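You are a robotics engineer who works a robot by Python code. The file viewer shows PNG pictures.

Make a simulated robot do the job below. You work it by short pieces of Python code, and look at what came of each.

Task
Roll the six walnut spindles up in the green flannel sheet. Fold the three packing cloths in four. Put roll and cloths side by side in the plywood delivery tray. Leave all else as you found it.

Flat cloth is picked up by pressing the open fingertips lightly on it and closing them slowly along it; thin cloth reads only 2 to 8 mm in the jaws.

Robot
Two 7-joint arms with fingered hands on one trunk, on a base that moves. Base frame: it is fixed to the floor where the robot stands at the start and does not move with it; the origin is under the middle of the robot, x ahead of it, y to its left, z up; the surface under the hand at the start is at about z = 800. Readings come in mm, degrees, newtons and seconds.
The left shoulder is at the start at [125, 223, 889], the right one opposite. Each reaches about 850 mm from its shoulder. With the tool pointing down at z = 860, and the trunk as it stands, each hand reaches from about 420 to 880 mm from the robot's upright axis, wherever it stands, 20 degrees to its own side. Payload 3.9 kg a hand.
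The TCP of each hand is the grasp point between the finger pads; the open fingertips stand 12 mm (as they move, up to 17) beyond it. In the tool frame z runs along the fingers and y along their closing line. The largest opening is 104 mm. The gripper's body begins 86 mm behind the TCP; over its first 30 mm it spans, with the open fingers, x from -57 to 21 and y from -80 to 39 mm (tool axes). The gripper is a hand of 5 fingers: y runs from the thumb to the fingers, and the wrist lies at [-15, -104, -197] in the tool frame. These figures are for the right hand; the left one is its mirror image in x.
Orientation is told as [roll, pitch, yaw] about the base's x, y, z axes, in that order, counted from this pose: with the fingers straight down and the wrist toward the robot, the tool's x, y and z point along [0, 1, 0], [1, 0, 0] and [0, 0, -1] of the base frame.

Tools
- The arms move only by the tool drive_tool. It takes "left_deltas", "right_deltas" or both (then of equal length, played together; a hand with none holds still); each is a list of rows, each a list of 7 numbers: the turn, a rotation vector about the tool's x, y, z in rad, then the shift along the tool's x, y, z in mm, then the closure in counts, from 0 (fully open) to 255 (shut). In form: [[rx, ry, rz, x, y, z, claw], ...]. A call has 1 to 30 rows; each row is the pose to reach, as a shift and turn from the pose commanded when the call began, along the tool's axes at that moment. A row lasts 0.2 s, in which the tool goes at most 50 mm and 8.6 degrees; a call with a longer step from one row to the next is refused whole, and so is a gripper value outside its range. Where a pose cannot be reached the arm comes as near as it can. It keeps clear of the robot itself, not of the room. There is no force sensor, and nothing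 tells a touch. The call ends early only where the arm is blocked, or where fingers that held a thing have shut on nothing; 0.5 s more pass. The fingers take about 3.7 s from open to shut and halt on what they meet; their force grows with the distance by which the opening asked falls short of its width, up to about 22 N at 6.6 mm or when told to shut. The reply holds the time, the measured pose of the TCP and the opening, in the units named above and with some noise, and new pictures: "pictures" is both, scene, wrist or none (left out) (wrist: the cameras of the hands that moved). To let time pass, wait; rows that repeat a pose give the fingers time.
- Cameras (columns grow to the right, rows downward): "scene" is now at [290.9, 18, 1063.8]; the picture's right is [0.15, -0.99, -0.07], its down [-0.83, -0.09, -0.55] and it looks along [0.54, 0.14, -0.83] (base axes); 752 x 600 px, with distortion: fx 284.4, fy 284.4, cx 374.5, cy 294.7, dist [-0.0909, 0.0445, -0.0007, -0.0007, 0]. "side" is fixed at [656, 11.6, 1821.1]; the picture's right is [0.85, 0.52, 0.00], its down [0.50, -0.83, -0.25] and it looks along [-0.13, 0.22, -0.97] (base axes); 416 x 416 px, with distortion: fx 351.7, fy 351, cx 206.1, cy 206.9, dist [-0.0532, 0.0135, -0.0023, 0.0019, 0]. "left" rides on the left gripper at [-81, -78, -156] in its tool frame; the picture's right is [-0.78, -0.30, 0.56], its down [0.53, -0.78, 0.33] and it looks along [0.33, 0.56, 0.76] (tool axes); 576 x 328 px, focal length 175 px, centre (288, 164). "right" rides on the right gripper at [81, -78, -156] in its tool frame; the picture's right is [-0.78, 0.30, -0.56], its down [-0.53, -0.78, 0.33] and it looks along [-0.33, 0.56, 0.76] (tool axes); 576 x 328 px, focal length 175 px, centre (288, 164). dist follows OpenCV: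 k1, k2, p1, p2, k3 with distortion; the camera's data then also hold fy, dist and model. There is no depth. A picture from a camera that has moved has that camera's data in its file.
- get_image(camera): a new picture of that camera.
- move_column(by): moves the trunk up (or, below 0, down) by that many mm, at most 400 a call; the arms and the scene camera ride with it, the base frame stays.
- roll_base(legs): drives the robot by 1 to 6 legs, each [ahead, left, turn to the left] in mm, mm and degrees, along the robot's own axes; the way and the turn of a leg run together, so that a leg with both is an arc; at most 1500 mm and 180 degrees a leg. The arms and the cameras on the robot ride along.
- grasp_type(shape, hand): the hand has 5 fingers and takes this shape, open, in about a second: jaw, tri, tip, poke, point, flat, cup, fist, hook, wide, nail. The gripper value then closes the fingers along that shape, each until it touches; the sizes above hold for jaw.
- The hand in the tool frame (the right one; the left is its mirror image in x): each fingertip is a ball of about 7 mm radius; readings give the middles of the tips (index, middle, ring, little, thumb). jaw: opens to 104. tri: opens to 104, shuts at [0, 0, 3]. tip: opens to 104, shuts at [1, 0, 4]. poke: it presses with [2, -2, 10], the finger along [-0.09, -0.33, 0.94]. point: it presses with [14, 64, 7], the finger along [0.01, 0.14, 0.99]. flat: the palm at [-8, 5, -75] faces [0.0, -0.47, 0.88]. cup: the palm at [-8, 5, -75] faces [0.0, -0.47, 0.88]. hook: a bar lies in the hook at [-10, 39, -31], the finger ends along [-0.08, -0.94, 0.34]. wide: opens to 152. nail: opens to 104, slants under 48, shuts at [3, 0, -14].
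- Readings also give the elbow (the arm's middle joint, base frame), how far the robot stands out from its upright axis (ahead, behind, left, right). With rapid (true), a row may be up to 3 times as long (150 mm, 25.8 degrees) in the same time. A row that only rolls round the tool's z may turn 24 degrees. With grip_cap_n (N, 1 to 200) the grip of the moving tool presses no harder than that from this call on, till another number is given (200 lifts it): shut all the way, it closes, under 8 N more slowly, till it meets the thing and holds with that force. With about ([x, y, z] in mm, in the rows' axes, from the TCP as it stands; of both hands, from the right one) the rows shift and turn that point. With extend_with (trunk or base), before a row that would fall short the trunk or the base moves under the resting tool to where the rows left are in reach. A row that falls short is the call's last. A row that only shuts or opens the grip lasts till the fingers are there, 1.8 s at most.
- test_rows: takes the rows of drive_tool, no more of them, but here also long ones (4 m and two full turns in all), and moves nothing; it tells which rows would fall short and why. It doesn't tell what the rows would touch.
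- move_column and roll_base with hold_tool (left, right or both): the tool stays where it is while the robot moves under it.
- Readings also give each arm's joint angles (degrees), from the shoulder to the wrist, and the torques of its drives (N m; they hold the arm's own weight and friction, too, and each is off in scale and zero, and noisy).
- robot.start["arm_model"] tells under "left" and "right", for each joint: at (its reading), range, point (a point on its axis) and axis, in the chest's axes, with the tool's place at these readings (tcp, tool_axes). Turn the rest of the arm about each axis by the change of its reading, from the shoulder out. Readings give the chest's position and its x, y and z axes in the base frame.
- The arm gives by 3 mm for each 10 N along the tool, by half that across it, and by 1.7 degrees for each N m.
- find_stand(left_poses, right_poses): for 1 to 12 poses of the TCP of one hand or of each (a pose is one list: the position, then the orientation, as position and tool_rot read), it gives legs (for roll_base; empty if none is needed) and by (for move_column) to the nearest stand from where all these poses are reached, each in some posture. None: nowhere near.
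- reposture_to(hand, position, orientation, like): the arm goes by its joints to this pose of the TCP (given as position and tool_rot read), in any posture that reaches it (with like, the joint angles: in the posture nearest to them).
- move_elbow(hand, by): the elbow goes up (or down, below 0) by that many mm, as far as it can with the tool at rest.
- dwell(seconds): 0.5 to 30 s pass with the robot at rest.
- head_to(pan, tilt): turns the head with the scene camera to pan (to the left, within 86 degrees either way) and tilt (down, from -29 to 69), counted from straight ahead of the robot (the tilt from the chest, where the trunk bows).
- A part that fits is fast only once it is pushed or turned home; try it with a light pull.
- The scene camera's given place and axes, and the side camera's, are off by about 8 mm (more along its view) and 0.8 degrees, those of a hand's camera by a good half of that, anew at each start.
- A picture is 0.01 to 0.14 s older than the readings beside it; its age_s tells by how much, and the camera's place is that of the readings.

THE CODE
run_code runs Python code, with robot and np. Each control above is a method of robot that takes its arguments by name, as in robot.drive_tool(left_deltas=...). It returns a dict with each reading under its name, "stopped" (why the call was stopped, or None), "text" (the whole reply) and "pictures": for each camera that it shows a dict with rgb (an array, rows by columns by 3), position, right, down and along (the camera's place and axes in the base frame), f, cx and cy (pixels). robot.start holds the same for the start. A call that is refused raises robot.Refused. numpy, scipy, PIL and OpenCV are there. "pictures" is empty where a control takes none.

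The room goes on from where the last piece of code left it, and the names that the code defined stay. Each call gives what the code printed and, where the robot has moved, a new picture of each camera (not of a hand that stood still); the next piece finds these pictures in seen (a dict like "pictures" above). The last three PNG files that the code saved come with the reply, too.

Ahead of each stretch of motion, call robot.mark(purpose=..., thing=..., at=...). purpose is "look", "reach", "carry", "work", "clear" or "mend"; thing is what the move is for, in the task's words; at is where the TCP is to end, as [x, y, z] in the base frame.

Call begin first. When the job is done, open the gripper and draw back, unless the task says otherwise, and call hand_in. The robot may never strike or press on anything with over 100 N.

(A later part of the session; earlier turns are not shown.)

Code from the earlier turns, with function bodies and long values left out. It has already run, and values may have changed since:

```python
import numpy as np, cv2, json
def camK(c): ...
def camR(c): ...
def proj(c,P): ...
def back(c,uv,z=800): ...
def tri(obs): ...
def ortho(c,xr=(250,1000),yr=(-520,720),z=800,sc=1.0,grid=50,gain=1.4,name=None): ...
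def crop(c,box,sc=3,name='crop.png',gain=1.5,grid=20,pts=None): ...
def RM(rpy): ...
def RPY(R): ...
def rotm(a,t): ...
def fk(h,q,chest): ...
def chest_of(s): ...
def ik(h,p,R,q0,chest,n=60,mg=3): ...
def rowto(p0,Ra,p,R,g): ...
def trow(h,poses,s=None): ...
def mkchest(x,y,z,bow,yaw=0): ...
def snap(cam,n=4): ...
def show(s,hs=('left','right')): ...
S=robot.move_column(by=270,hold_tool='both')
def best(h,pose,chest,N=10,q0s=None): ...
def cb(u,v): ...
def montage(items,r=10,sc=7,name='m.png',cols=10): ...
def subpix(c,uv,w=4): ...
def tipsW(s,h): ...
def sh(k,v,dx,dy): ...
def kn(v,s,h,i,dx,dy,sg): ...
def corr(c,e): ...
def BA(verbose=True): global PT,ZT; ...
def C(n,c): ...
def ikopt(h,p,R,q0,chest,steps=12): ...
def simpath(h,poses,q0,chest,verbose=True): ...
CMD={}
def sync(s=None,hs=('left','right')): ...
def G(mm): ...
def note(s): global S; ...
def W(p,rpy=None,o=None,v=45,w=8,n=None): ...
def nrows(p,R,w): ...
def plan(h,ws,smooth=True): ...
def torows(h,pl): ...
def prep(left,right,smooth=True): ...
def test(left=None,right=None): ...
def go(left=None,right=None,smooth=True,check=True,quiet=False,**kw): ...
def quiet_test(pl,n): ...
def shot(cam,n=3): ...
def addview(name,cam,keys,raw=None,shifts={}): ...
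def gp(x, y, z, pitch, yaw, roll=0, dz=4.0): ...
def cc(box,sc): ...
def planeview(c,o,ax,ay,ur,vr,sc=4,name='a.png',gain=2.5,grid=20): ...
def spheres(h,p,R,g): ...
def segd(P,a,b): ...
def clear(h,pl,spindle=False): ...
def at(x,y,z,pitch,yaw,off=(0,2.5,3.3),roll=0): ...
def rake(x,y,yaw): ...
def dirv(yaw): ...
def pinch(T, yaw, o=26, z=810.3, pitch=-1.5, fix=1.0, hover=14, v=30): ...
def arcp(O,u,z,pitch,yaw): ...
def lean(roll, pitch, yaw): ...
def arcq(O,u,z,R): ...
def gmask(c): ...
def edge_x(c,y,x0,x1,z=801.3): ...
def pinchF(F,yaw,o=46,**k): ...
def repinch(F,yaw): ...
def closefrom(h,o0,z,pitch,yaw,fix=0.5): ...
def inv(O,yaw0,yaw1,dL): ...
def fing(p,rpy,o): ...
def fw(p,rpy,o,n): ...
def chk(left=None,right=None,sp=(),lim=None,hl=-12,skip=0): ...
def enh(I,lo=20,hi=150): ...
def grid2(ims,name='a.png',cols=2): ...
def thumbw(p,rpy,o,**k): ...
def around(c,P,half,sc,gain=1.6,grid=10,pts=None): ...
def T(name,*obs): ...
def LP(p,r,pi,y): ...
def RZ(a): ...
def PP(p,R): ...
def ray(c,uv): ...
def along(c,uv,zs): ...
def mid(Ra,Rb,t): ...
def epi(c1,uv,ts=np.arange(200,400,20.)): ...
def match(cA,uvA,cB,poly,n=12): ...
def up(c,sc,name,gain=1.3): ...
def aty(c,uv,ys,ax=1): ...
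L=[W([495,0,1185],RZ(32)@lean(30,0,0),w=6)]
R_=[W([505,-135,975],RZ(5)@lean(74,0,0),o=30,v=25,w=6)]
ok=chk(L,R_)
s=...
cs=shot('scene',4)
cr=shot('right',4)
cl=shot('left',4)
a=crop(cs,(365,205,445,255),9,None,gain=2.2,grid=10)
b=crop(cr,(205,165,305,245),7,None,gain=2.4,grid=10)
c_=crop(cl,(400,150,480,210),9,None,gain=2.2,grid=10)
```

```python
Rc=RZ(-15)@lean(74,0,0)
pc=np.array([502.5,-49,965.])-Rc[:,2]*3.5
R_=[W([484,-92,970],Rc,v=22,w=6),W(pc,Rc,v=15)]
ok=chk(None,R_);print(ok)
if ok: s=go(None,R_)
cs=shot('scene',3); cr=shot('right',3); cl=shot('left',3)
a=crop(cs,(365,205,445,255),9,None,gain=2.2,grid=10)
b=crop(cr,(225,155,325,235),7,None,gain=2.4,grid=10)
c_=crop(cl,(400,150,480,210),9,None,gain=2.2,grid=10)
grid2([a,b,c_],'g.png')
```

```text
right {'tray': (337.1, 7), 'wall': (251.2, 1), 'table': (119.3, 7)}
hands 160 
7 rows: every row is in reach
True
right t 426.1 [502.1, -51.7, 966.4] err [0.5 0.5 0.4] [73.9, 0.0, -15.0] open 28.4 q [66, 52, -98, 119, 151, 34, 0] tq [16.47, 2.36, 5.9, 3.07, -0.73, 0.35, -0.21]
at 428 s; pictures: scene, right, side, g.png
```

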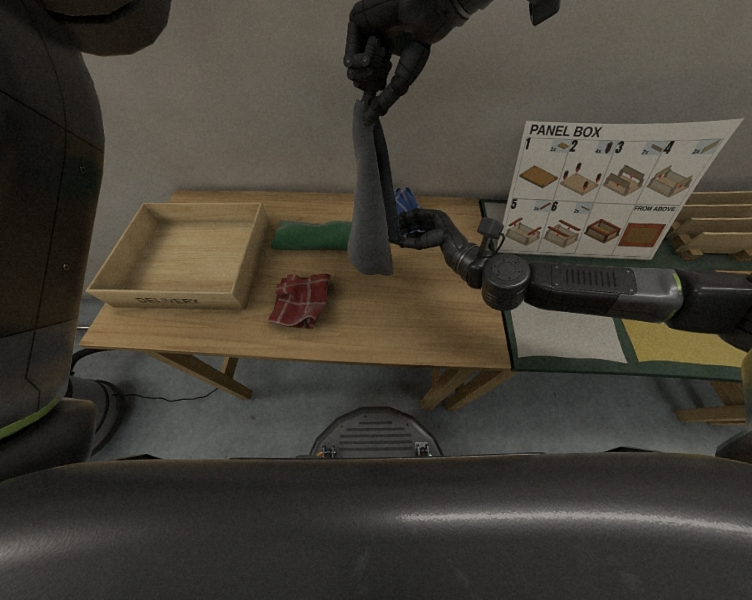

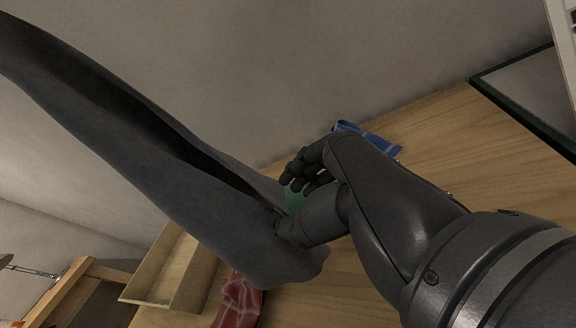

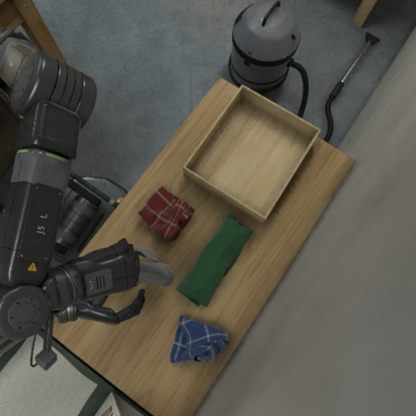

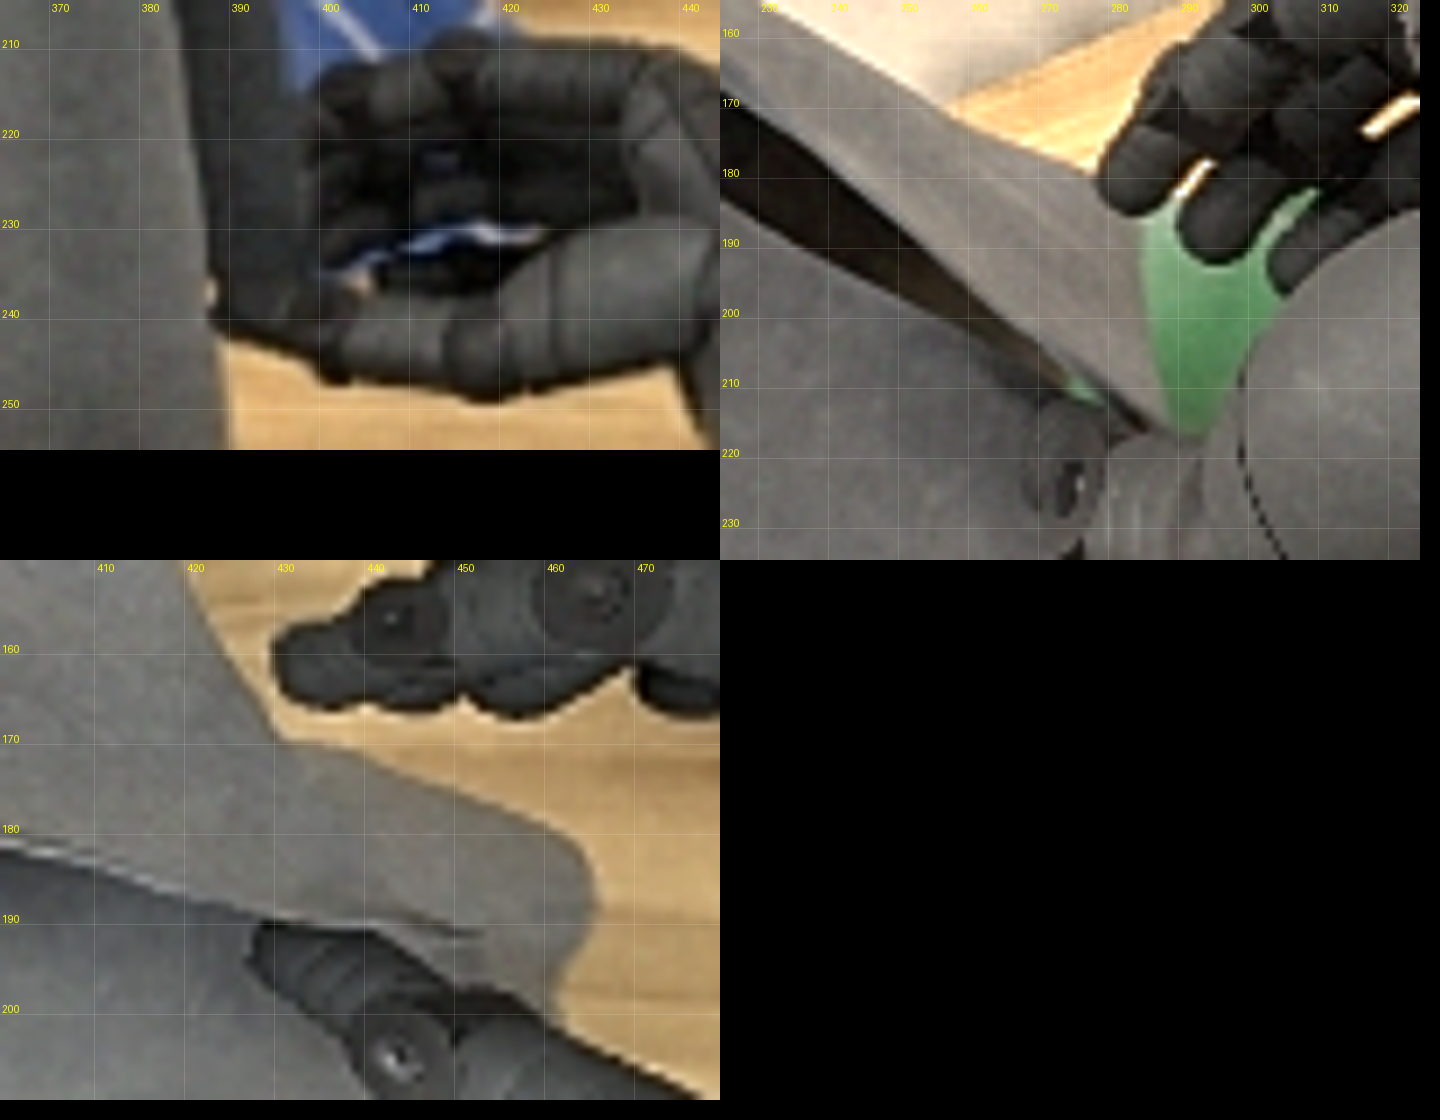

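```python
def intool(h,P):
    p=np.array(S[h+'_position']);R=RM(S[h+'_tool_rot']);return ((np.array(P)-p)@R).round(1)
c2=T('C2',(cr,(287.5,217.5)),(cl,(453.5,191)))
print(intool('right',c2))
for uv in [(440,189.5),(428,189),(410,183.5)]:
    m=match(cl,uv,cr,[(287,217),(270,203),(250,185),(225,165)]);print(m,intool('right',m[0]))
print(proj(cl,tipsW(S,'right')).round(0))
```

```text
C2 [482.5 -58.9 959.4] [5.2, 5.2]
[-10.1 -17.1  -9.6]
(array([486.9, -46.2, 951.4]), 0.1, array([287., 217.])) [-14.  -16.1   5.5]
(array([489.5, -45.6, 987.5]), 0.1, array([265., 198.])) [ 21.  -13.7  -3.3]
(array([ 498.4,  -37.2, 1014.9]), 0.2, array([241., 178.])) [50.2 -7.3 -0.9]
[[435. 163.]
 [444. 164.]
 [456. 164.]
 [474. 165.]
 [434. 195.]]
at 428 s; pictures: none, as the robot has not moved
```

```python
cs=shot('scene',5); cr=shot('right',5); cl=shot('left',5)
a=crop(cs,(375,205,425,255),14,None,gain=3.2,grid=10)
b=crop(cr,(245,170,305,230),12,None,gain=2.6,grid=10)
c_=crop(cl,(410,150,470,210),12,None,gain=2.4,grid=10)
d_=crop(cl,(270,120,490,240),3,None,gain=2.0,grid=20)
grid2([a,b,c_,d_],'g.png')
```

```text
at 428 s; pictures: g.png
```

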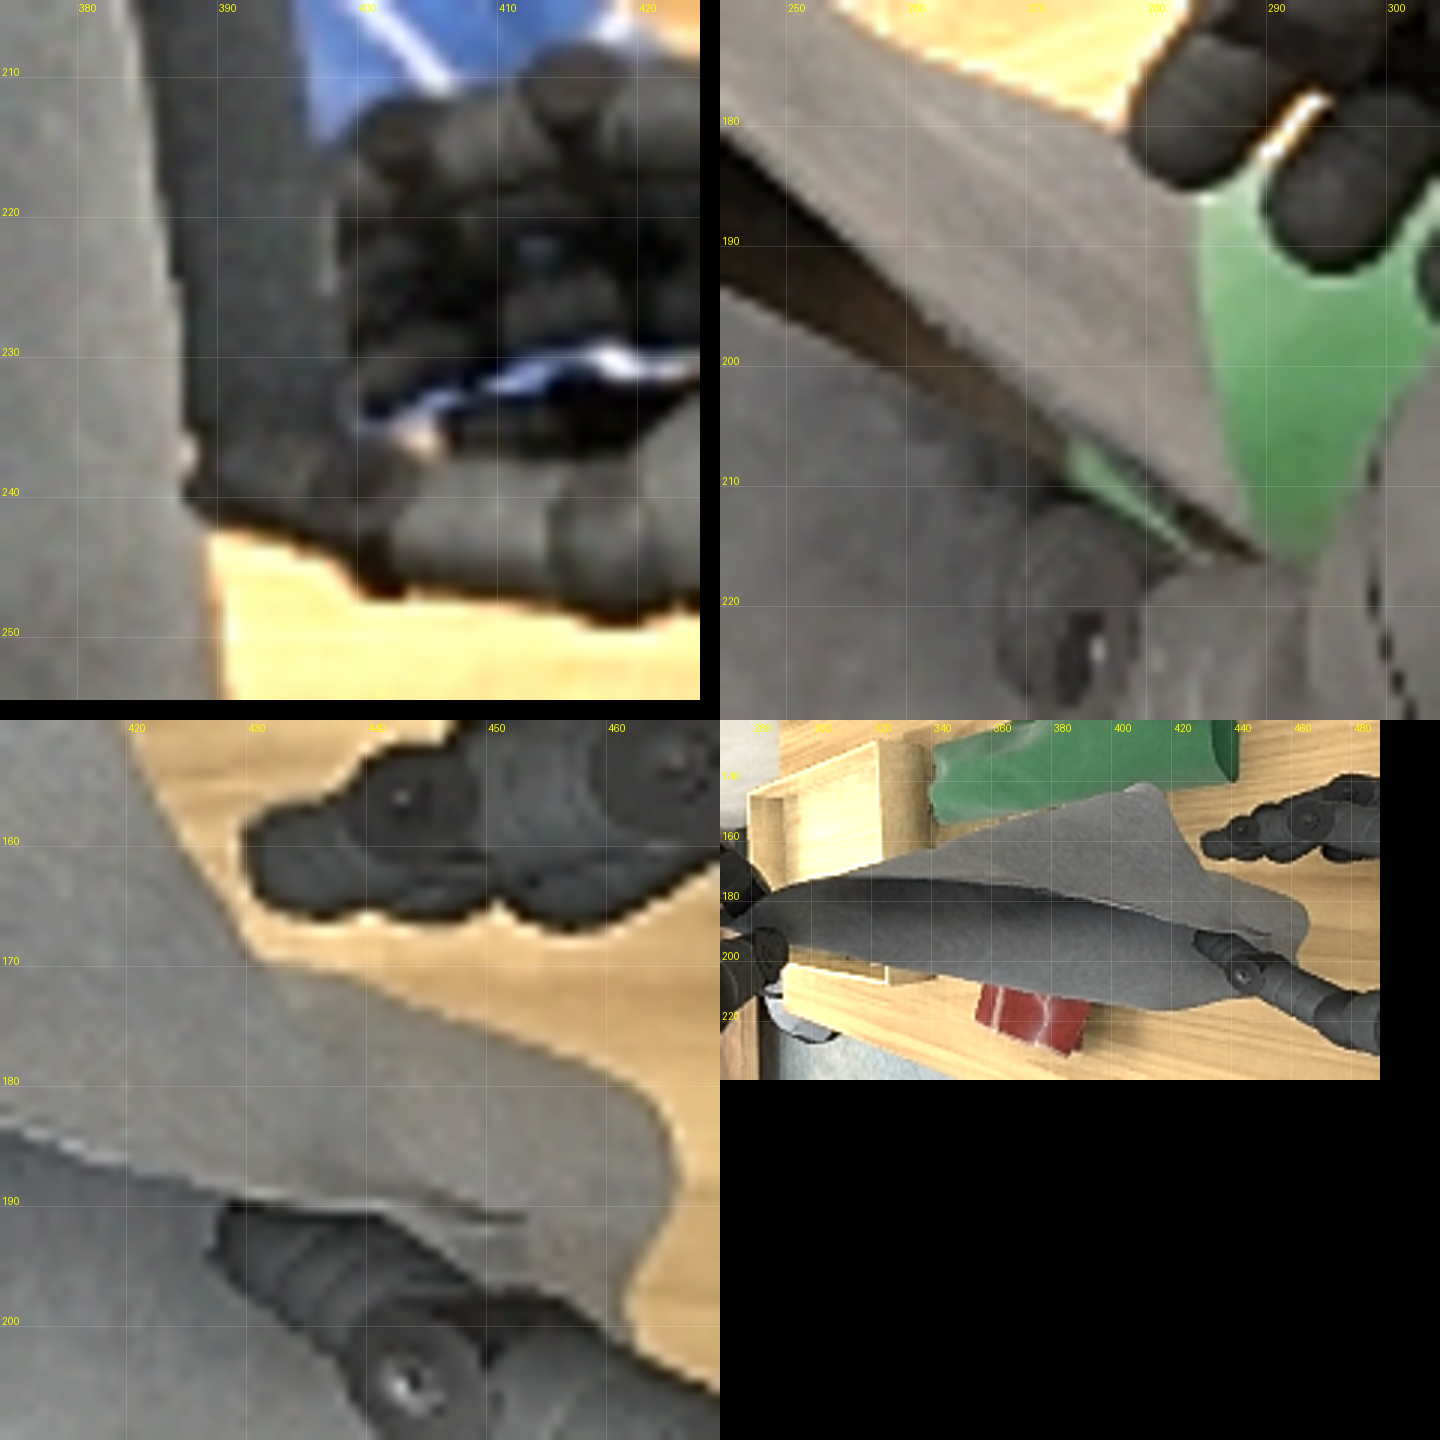

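```python
m=match(cl,(453.5,191),cr,[(305,228),(289,217),(280,211),(265,199)]);print(m,intool('right',m[0]))
for uv in [(446,190),(440,189.5),(428,189)]:
    m=match(cl,uv,cr,[(305,228),(289,217),(280,211),(265,199),(250,186)]);print(m,intool('right',m[0]))
```

```text
(array([483.4, -53.8, 927.7]), 0.1, array([305., 228.])) [-39.1 -17.5   4.1]
(array([485.7, -50. , 942.3]), 0.1, array([295., 221.])) [-23.9 -16.3   4.2]
(array([487.1, -47.6, 955.5]), 0.0, array([286., 215.])) [-10.5 -15.6   3.1]
(array([489.4, -45. , 986.2]), 0.1, array([265., 199.])) [ 19.9 -14.   -2.4]
at 428 s; pictures: none, as the robot has not moved
```

```python
p0=CMD['right'][0].copy()
R_=[W(p0+Rc[:,2]*1,Rc,o=21,n=1),W(p0+Rc[:,2]*2,Rc,o=14,n=1),W(p0+Rc[:,2]*3,Rc,o=8,n=1),W(p0+Rc[:,2]*3,Rc,o=0,n=1)]
s=go(None,R_,smooth=False,grip_cap_n=200)
print(S['right_opening'],S['right_fingertips'])
robot.mark(purpose='work',thing='grey packing cloth, spread it',at=[490,-110,1000])
R_=[W([492,-105,1000],RZ(-10)@lean(66,0,0),v=18,w=5)]
if chk(None,R_): s=go(None,R_)
cs=shot('scene',3); cr=shot('right',3); cl=shot('left',3)
a=crop(cs,(330,90,470,290),3.5,None,gain=2.2,grid=20)
b=crop(cr,(225,155,325,235),7,None,gain=2.4,grid=10)
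c_=crop(cl,(270,100,570,260),2.4,None,gain=2.0,grid=20)
grid2([a,b,c_],'g.png')
```

```text
right t 430.2 [502.7, -49.0, 965.9] err [0.3 0.5 0.8] [73.9, -0.1, -15.0] open 6.1 q [66, 52, -98, 119, 151, 34, 0] tq [17.45, 2.33, 5.54, 3.53, -0.69, 0.28, -0.16]
6.1 [[5.0, 9.0, 3.4], [-11.6, 8.1, 2.1], [-27.7, 6.1, 0.0], [-42.4, 7.3, -12.7], [-0.1, -1.2, 0.4]]
right {'tray': (345.4, 1), 'wall': (275.0, 1), 'table': (123.7, 1)}
hands 125 
4 rows: every row is in reach
right t 432.6 [492.0, -103.9, 999.9] err [ 0.   1.1 -0.1] [66.2, 0.1, -10.1] open 1.8 q [90, 62, -115, 123, 162, 23, -5] tq [15.89, -0.29, 6.28, 1.4, -0.62, 0.38, -0.06]
at 435 s; pictures: scene, right, side, g.png
```

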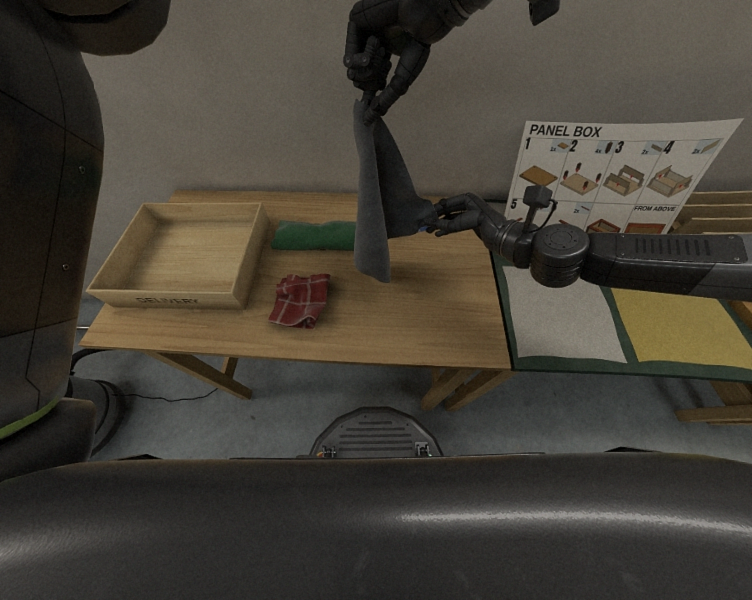

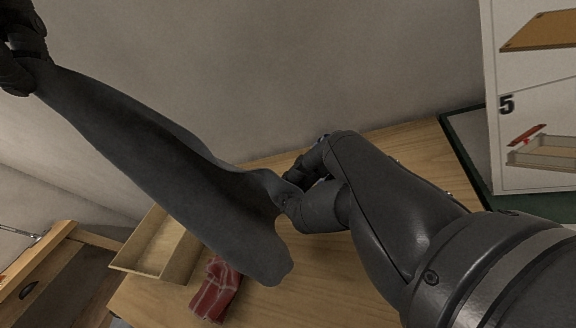

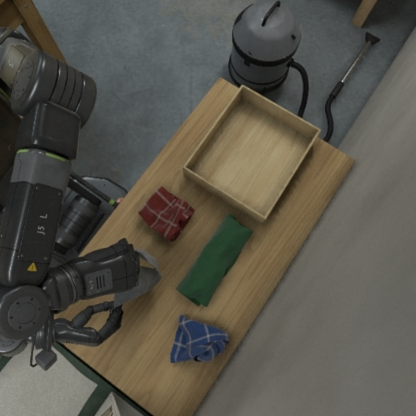

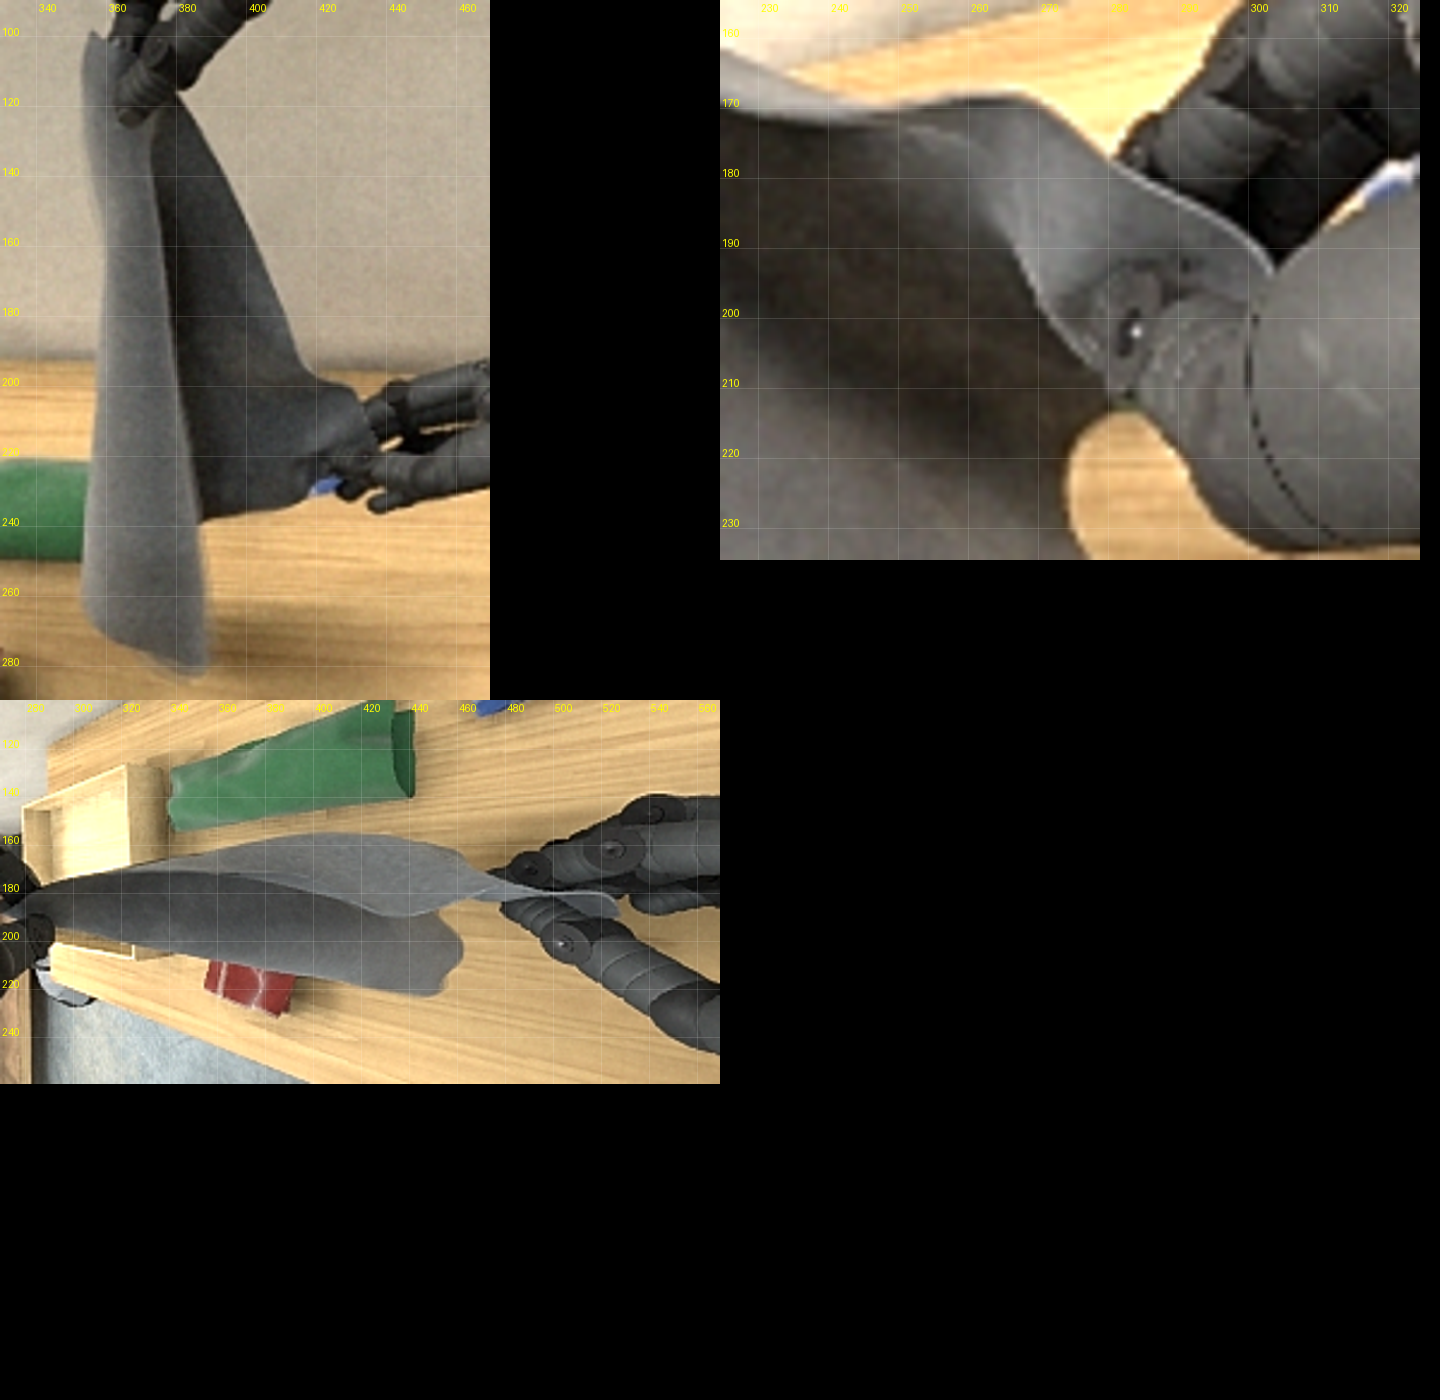

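```python
robot.mark(purpose='work',thing='grey packing cloth, spread it',at=[545,-172,1120])
L=[];R_=[]
RL0=CMD['left'][1].copy();RR0=CMD['right'][1].copy()
RL1=RZ(22)@lean(-10,0,0);RR1=lean(10,0,0)
th0=np.degrees(np.arctan2(105,185))
for f in (0.25,0.5,0.75,1.0):
    th=np.radians(th0+(90-th0)*f);d=213+7*f
    pl_=np.array([495+50*f,48*f,1185-65*f**1.5])
    pr_=pl_+np.array([-3*(1-f),-d*np.sin(th),-d*np.cos(th)])
    L.append(W(pl_,mid(RL0,RL1,f),n=3));R_.append(W(pr_,mid(RR0,RR1,f),n=3))
ok=chk(L,R_);print(ok)
if ok: s=go(L,R_)
cs=shot('scene',3); cr=shot('right',3); cl=shot('left',3)
crop(cs,(280,90,540,330),5,'s.png',gain=1.9,grid=20)
```

```text
left {'tray': (308.8, 12), 'wall': (233.9, 12), 'table': (306.5, 12)}
right {'tray': (407.9, 1), 'wall': (214.8, 12), 'table': (163.6, 1)}
hands 19 
12 rows: right hand would fall short: row 3, 4, 5, 6, 7, 8, 9, 10, 11, 12 (row 3: joint 3, 5 at its end (1 is at the shoulder); short by 7.0 mm and 2.0 degrees; another posture of the arm reaches the last pose; with extend_with the robot looks for a place from which the rows are in reach)
False
at 435 s; pictures: scene, side, s.png
```

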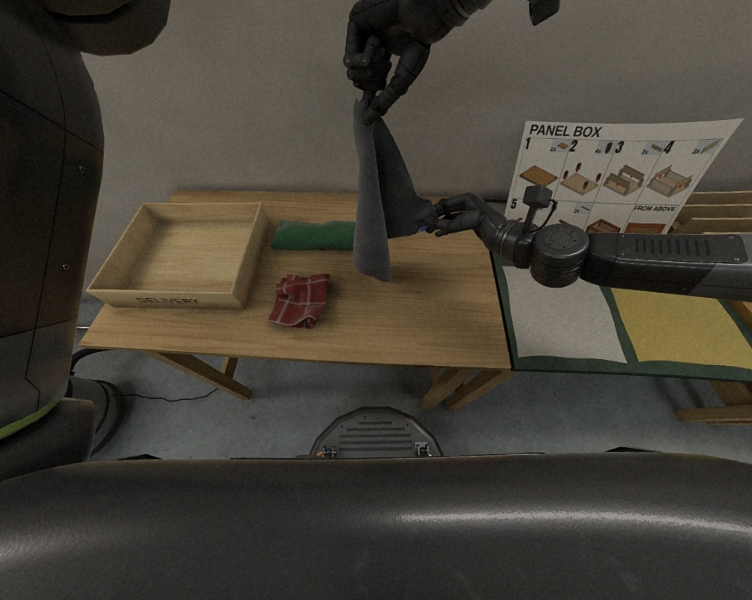

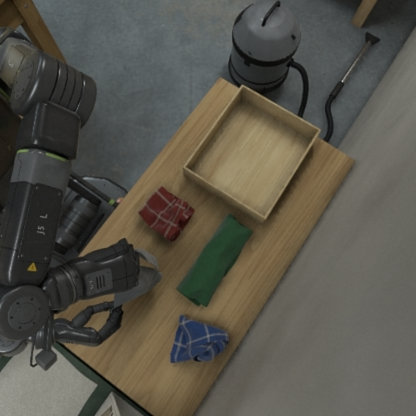

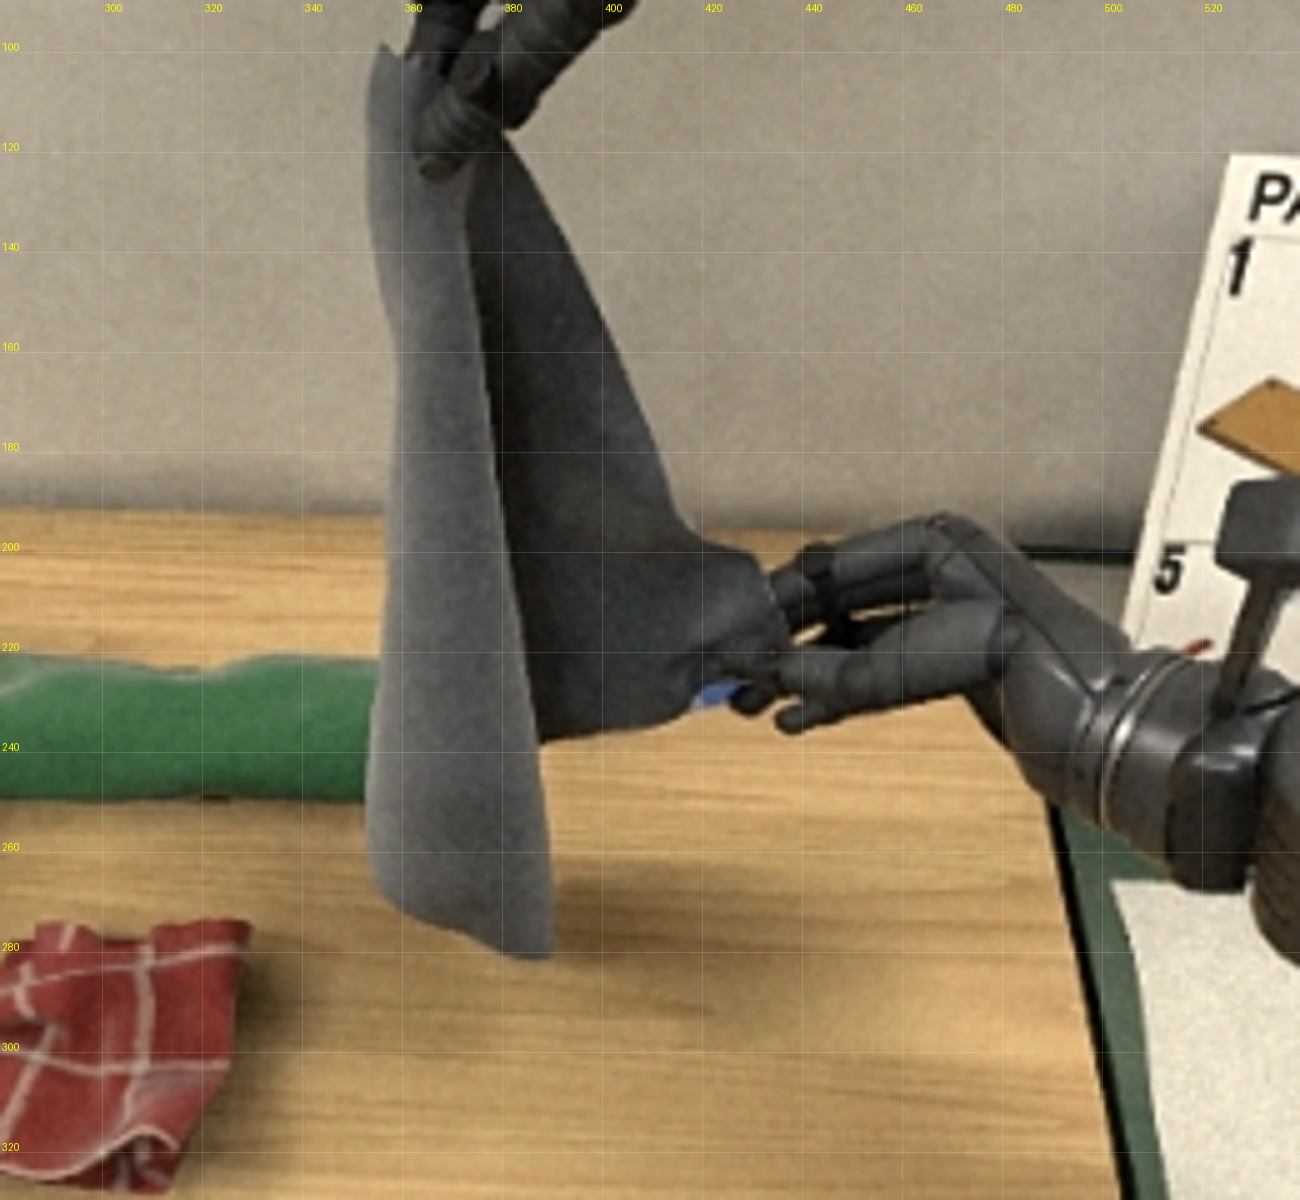

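```python
def spreadpath(yaws,leans,xe=545,ze=1120):
    L=[];R_=[]
    for f,yw,ln in zip((0.25,0.5,0.75,1.0),yaws,leans):
        th=np.radians(th0+(90-th0)*f);d=213+7*f
        pl_=np.array([495+(xe-495)*min(1,f*1.6),48*f,1185-(1185-ze)*f**1.5])
        pr_=pl_+np.array([0,-d*np.sin(th),-d*np.cos(th)])
        L.append(W(pl_,mid(RL0,RL1,f),n=4));R_.append(W(pr_,RZ(yw)@lean(ln,0,0),n=4))
    return L,R_
for yaws,leans in [((10,15,8,0),(58,42,25,10)),((15,20,12,5),(60,45,28,12)),((5,5,3,0),(58,42,25,10))]:
    L,R_=spreadpath(yaws,leans);print(yaws,chk(L,R_))
```

```text
left {'tray': (308.8, 16), 'wall': (229.3, 12), 'table': (306.5, 16)}
right {'tray': (405.9, 1), 'wall': (203.7, 8), 'table': (161.1, 1)}
hands 19 
16 rows: every row is in reach
(10, 15, 8, 0) True
left {'tray': (308.8, 16), 'wall': (229.3, 12), 'table': (306.5, 16)}
right {'tray': (405.8, 1), 'wall': (197.2, 8), 'table': (160.8, 1)}
hands 34 
16 rows: every row is in reach
(15, 20, 12, 5) True
left {'tray': (308.8, 16), 'wall': (229.3, 12), 'table': (306.5, 16)}
right {'tray': (406.1, 1), 'wall': (210.1, 12), 'table': (161.1, 1)}
hands 19 
16 rows: every row is in reach
(5, 5, 3, 0) True
at 435 s; pictures: scene, side
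```

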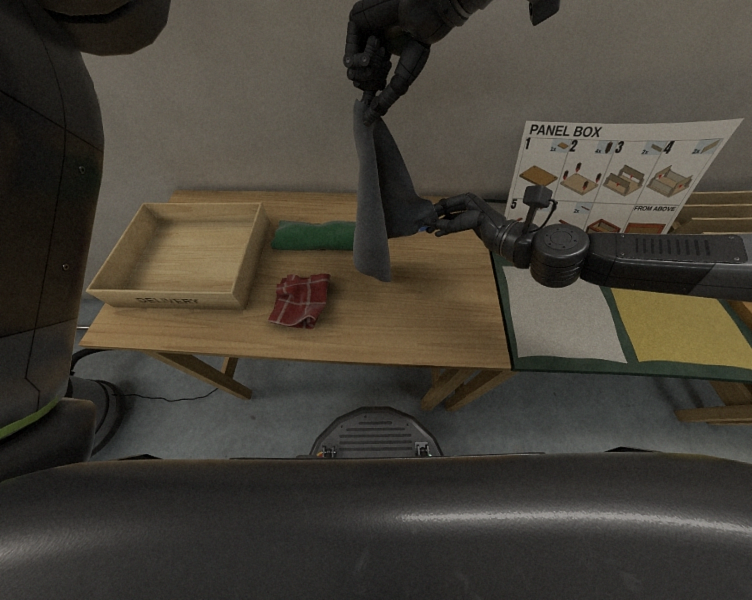

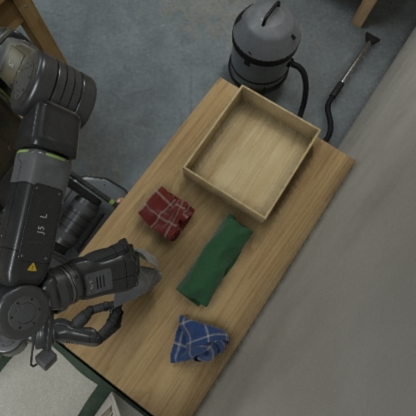

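```python
robot.mark(purpose='work',thing='grey packing cloth, spread it',at=[545,-172,1120])
L,R_=spreadpath((8,10,6,2),(58,42,25,10))
if chk(L,R_): s=go(L,R_)
cs=shot('scene',3); cr=shot('right',3); cl=shot('left',3)
crop(cs,(280,90,540,330),5,'s.png',gain=1.9,grid=20)
```

```text
left {'tray': (308.8, 16), 'wall': (229.3, 12), 'table': (306.5, 16)}
right {'tray': (406.0, 1), 'wall': (206.6, 12), 'table': (161.1, 1)}
hands 23 
16 rows: every row is in reach
left t 438.8 [545.1, 48.1, 1120.2] err [0.1 0.1 0.2] [-9.8, 0.0, 21.9] open 2.2 q [117, 26, -101, 102, 75, -82, 102] tq [15.91, -0.36, 6.48, -3.13, -0.82, 0.12, -0.01]
right t 438.8 [545.0, -171.1, 1120.2] err [0.  0.9 0.2] [9.7, 0.1, 2.0] open 1.8 q [133, 44, -123, 107, 89, -52, 65] tq [19.13, -2.98, 6.01, -4.8, -0.48, 0.73, -0.11]
at 440 s; pictures: scene, right, left, side, s.png
```

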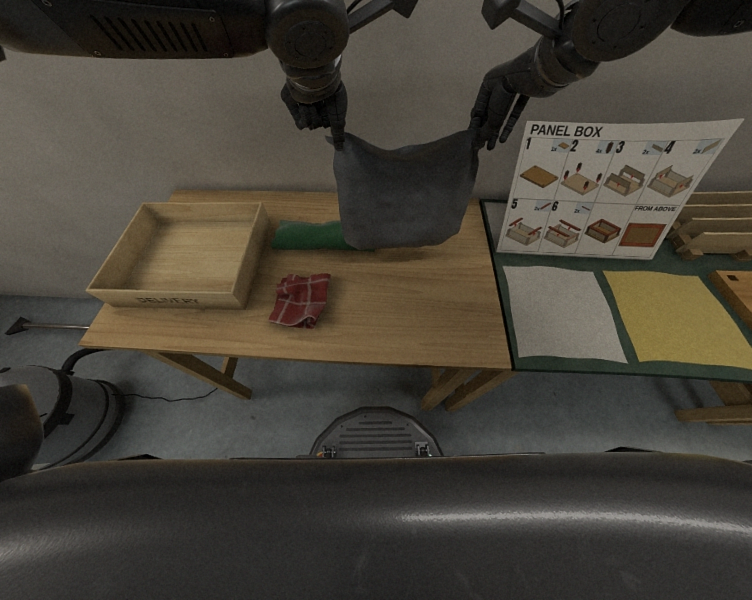

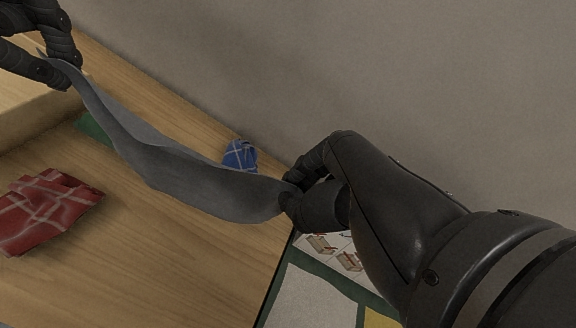

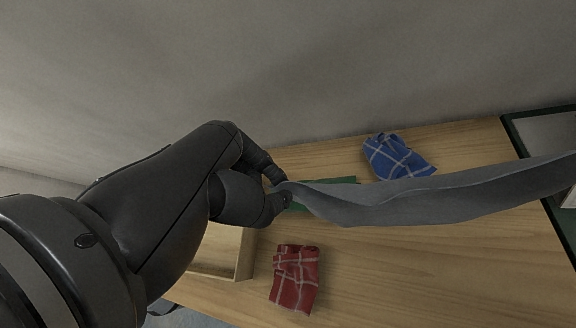

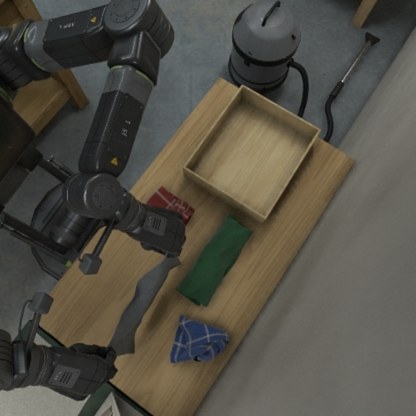

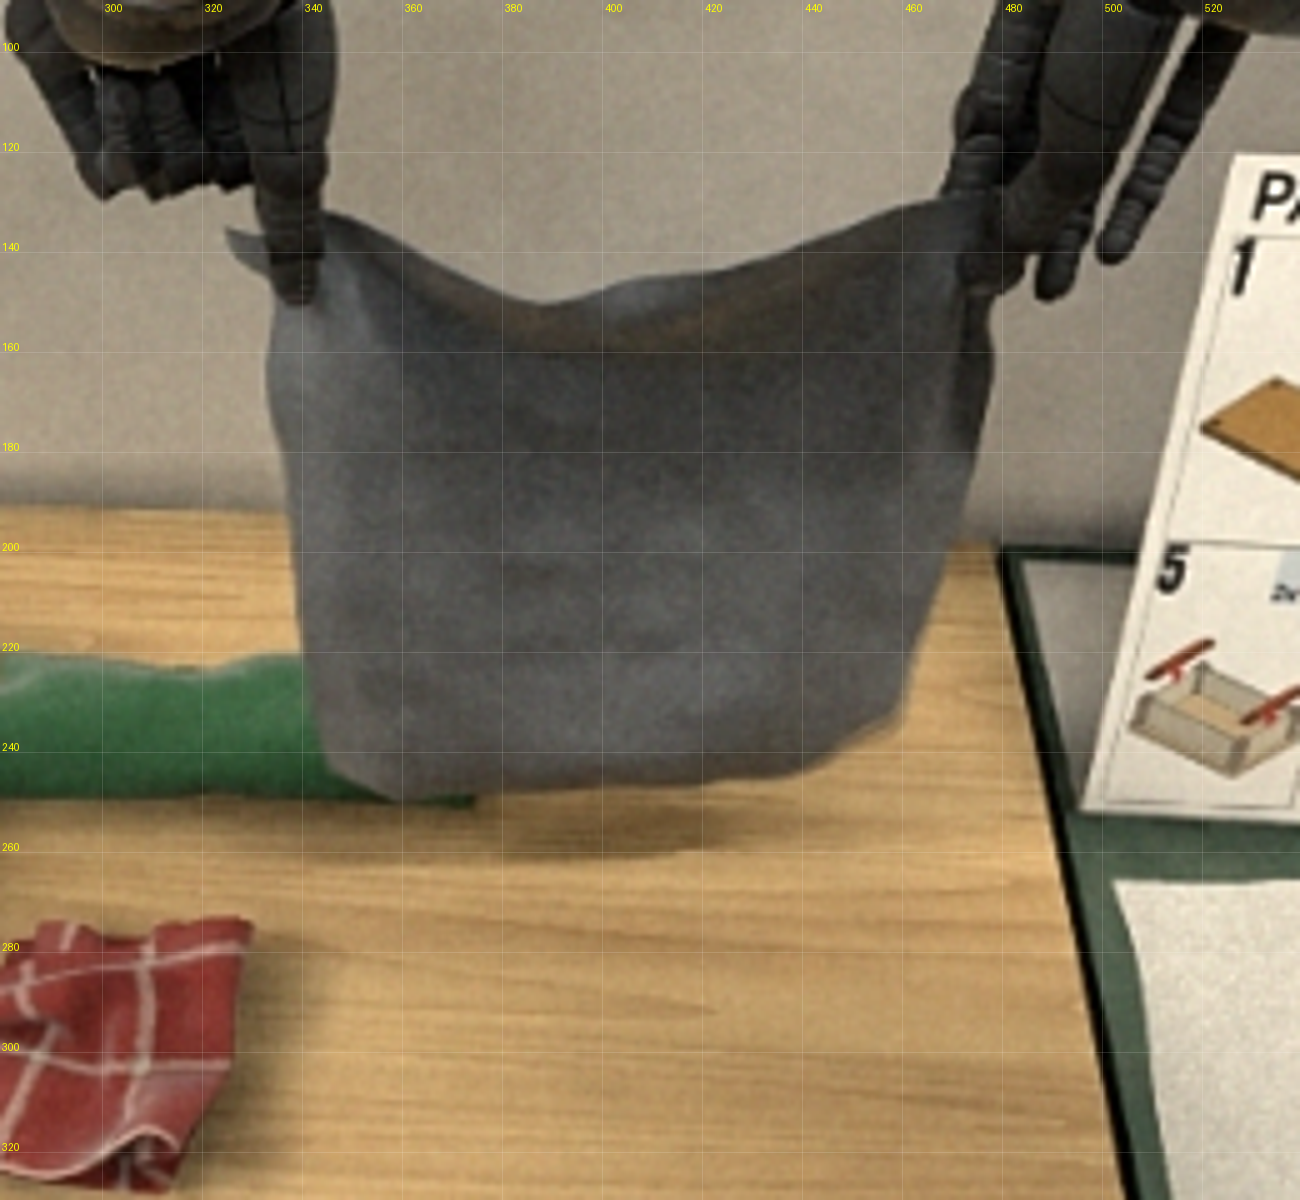

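```python
cs=shot('scene',5); cr=shot('right',4); cl=shot('left',4); cd=shot('side',5)
for uv in [(325,136),(345,132),(390,151),(468,129),(478,131),(478,160),(333,165),(345,243),(360,250),(400,247),(440,244),(460,235)]:
    print(uv,aty(cs,uv,[530,545,560],0))
print(proj(cs,np.array([S['left_position'],S['right_position']])))
a=crop(cl,(245,150,345,230),7,None,gain=2.2,grid=10)
b=crop(cr,(240,160,340,240),7,None,gain=2.4,grid=10)
c_=crop(cr,(20,30,120,110),7,None,gain=2.2,grid=10)
d_=crop(cd,(95,245,205,365),6,None,gain=1.6,grid=10)
grid2([a,b,c_,d_],'g.png')
```

```text
(325, 136) [[530.0, 65.0, 1141.0], [545.0, 68.0, 1132.0], [560.0, 70.0, 1124.0]]
(345, 132) [[530.0, 35.0, 1147.0], [545.0, 36.0, 1138.0], [560.0, 37.0, 1130.0]]
(390, 151) [[530.0, -34.0, 1116.0], [545.0, -35.0, 1106.0], [560.0, -36.0, 1097.0]]
(468, 129) [[530.0, -148.0, 1152.0], [545.0, -153.0, 1144.0], [560.0, -158.0, 1136.0]]
(478, 131) [[530.0, -164.0, 1149.0], [545.0, -170.0, 1141.0], [560.0, -175.0, 1133.0]]
(478, 160) [[530.0, -179.0, 1101.0], [545.0, -185.0, 1091.0], [560.0, -191.0, 1081.0]]
(333, 165) [[530.0, 59.0, 1091.0], [545.0, 61.0, 1081.0], [560.0, 63.0, 1071.0]]
(345, 243) [[530.0, 55.0, 896.0], [545.0, 58.0, 879.0], [560.0, 60.0, 862.0]]
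(360, 250) [[530.0, 23.0, 872.0], [545.0, 24.0, 853.0], [560.0, 25.0, 835.0]]
(400, 247) [[530.0, -67.0, 881.0], [545.0, -70.0, 863.0], [560.0, -72.0, 845.0]]
(440, 244) [[530.0, -157.0, 891.0], [545.0, -162.0, 874.0], [560.0, -168.0, 856.0]]
(460, 235) [[530.0, -195.0, 921.0], [545.0, -202.0, 904.0], [560.0, -208.0, 888.0]]
[[338.28695981 143.14037175]
 [474.99135692 143.65453169]]
at 440 s; pictures: g.png
```

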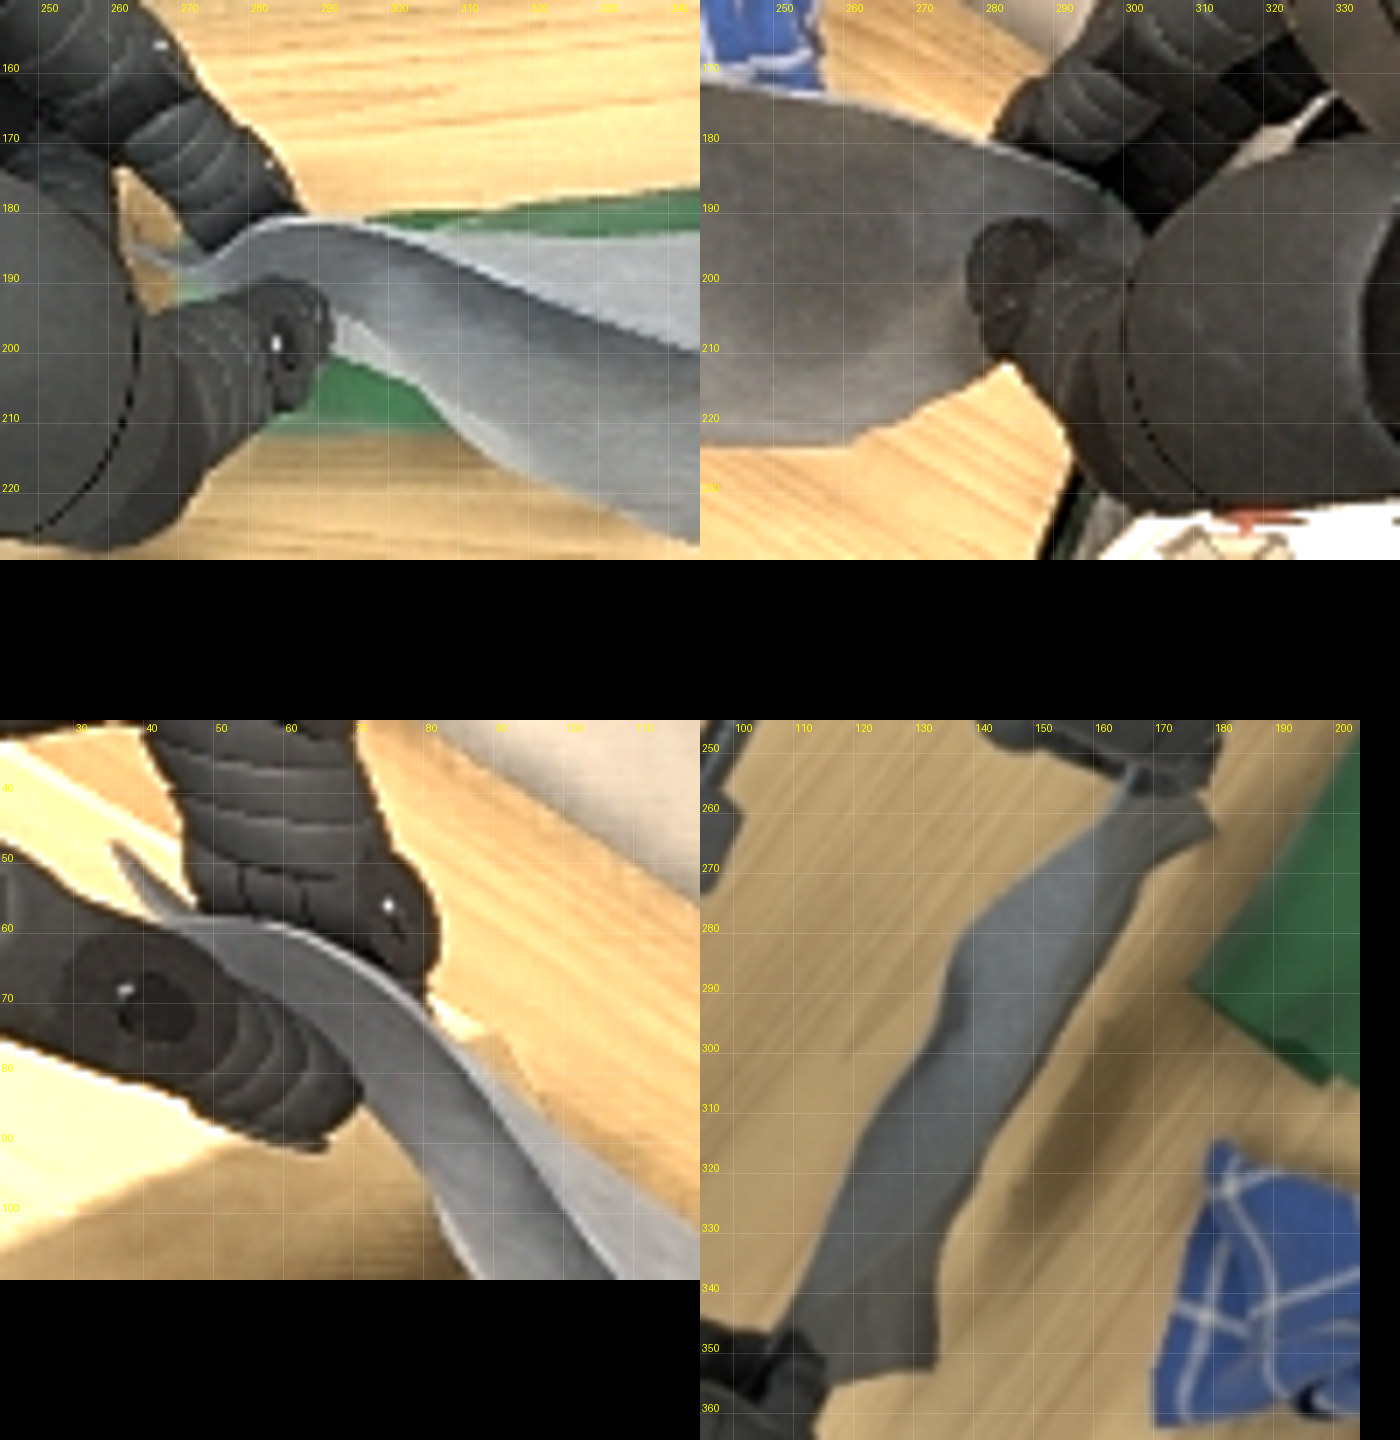

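```python
robot.mark(purpose='work',thing='grey packing cloth, lay it for the first fold',at=[408,52,985])
yl,yr=52,-180
RL=RZ(18)@lean(-10,0,0);RR=RZ(0)@lean(10,0,0)
pts=[(552,1085,3),(545,1055,2),(515,1030,3),(470,1008,3),(408,985,4)]
L=[W([x,yl,z],RL,n=n) for x,z,n in pts];R_=[W([x,yr,z-4],RR,n=n) for x,z,n in pts]
ok=chk(L,R_);print(ok)
if ok: s=go(L,R_)
cs=shot('scene',4); cr=shot('right',3); cl=shot('left',3); cd=shot('side',4)
crop(cs,(280,170,540,380),5,'s.png',gain=1.9,grid=20)
ortho(cd,(300,800),(-320,280),801,2,'o.png',1.3)
```

```text
left {'tray': (217.9, 15), 'wall': (226.3, 3), 'table': (171.5, 15)}
right {'tray': (468.2, 15), 'wall': (207.3, 3), 'table': (167.5, 15)}
hands 26 
15 rows: every row is in reach
True
left t 443.6 [408.2, 52.9, 984.8] err [ 0.2  0.9 -0.2] [-10.1, 0.0, 18.0] open 2.2 q [107, 28, -109, 134, 56, -87, 131] tq [13.79, 0.34, 5.8, -1.41, -0.66, -0.14, -0.02]
right t 443.6 [407.8, -178.5, 981.7] err [-0.2  1.5  0.7] [10.0, 0.2, -0.2] open 1.8 q [118, 59, -125, 140, 50, -60, 97] tq [14.95, -3.09, 5.49, -0.9, -0.63, 0.2, -0.08]
Traceback (most recent call last):
  File "code158", line 10, in <module>
    ortho(cd,(300,800),(-320,280),801,2,'o.png',1.3)
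    ~~~~~^^^^^^^^^^^^^^^^^^^^^^^^^^^^^^^^^^^^^^^^^^^
  File "code2", line 45, in ortho
    for x in range(int(np.ceil(xr[0]/grid))*grid,int(xr[1]),grid):
                               ~~~~~^~~~~
TypeError: unsupported operand type(s) for /: 'int' and 'str'
at 444 s; pictures: scene, right, left, side, s.png
```

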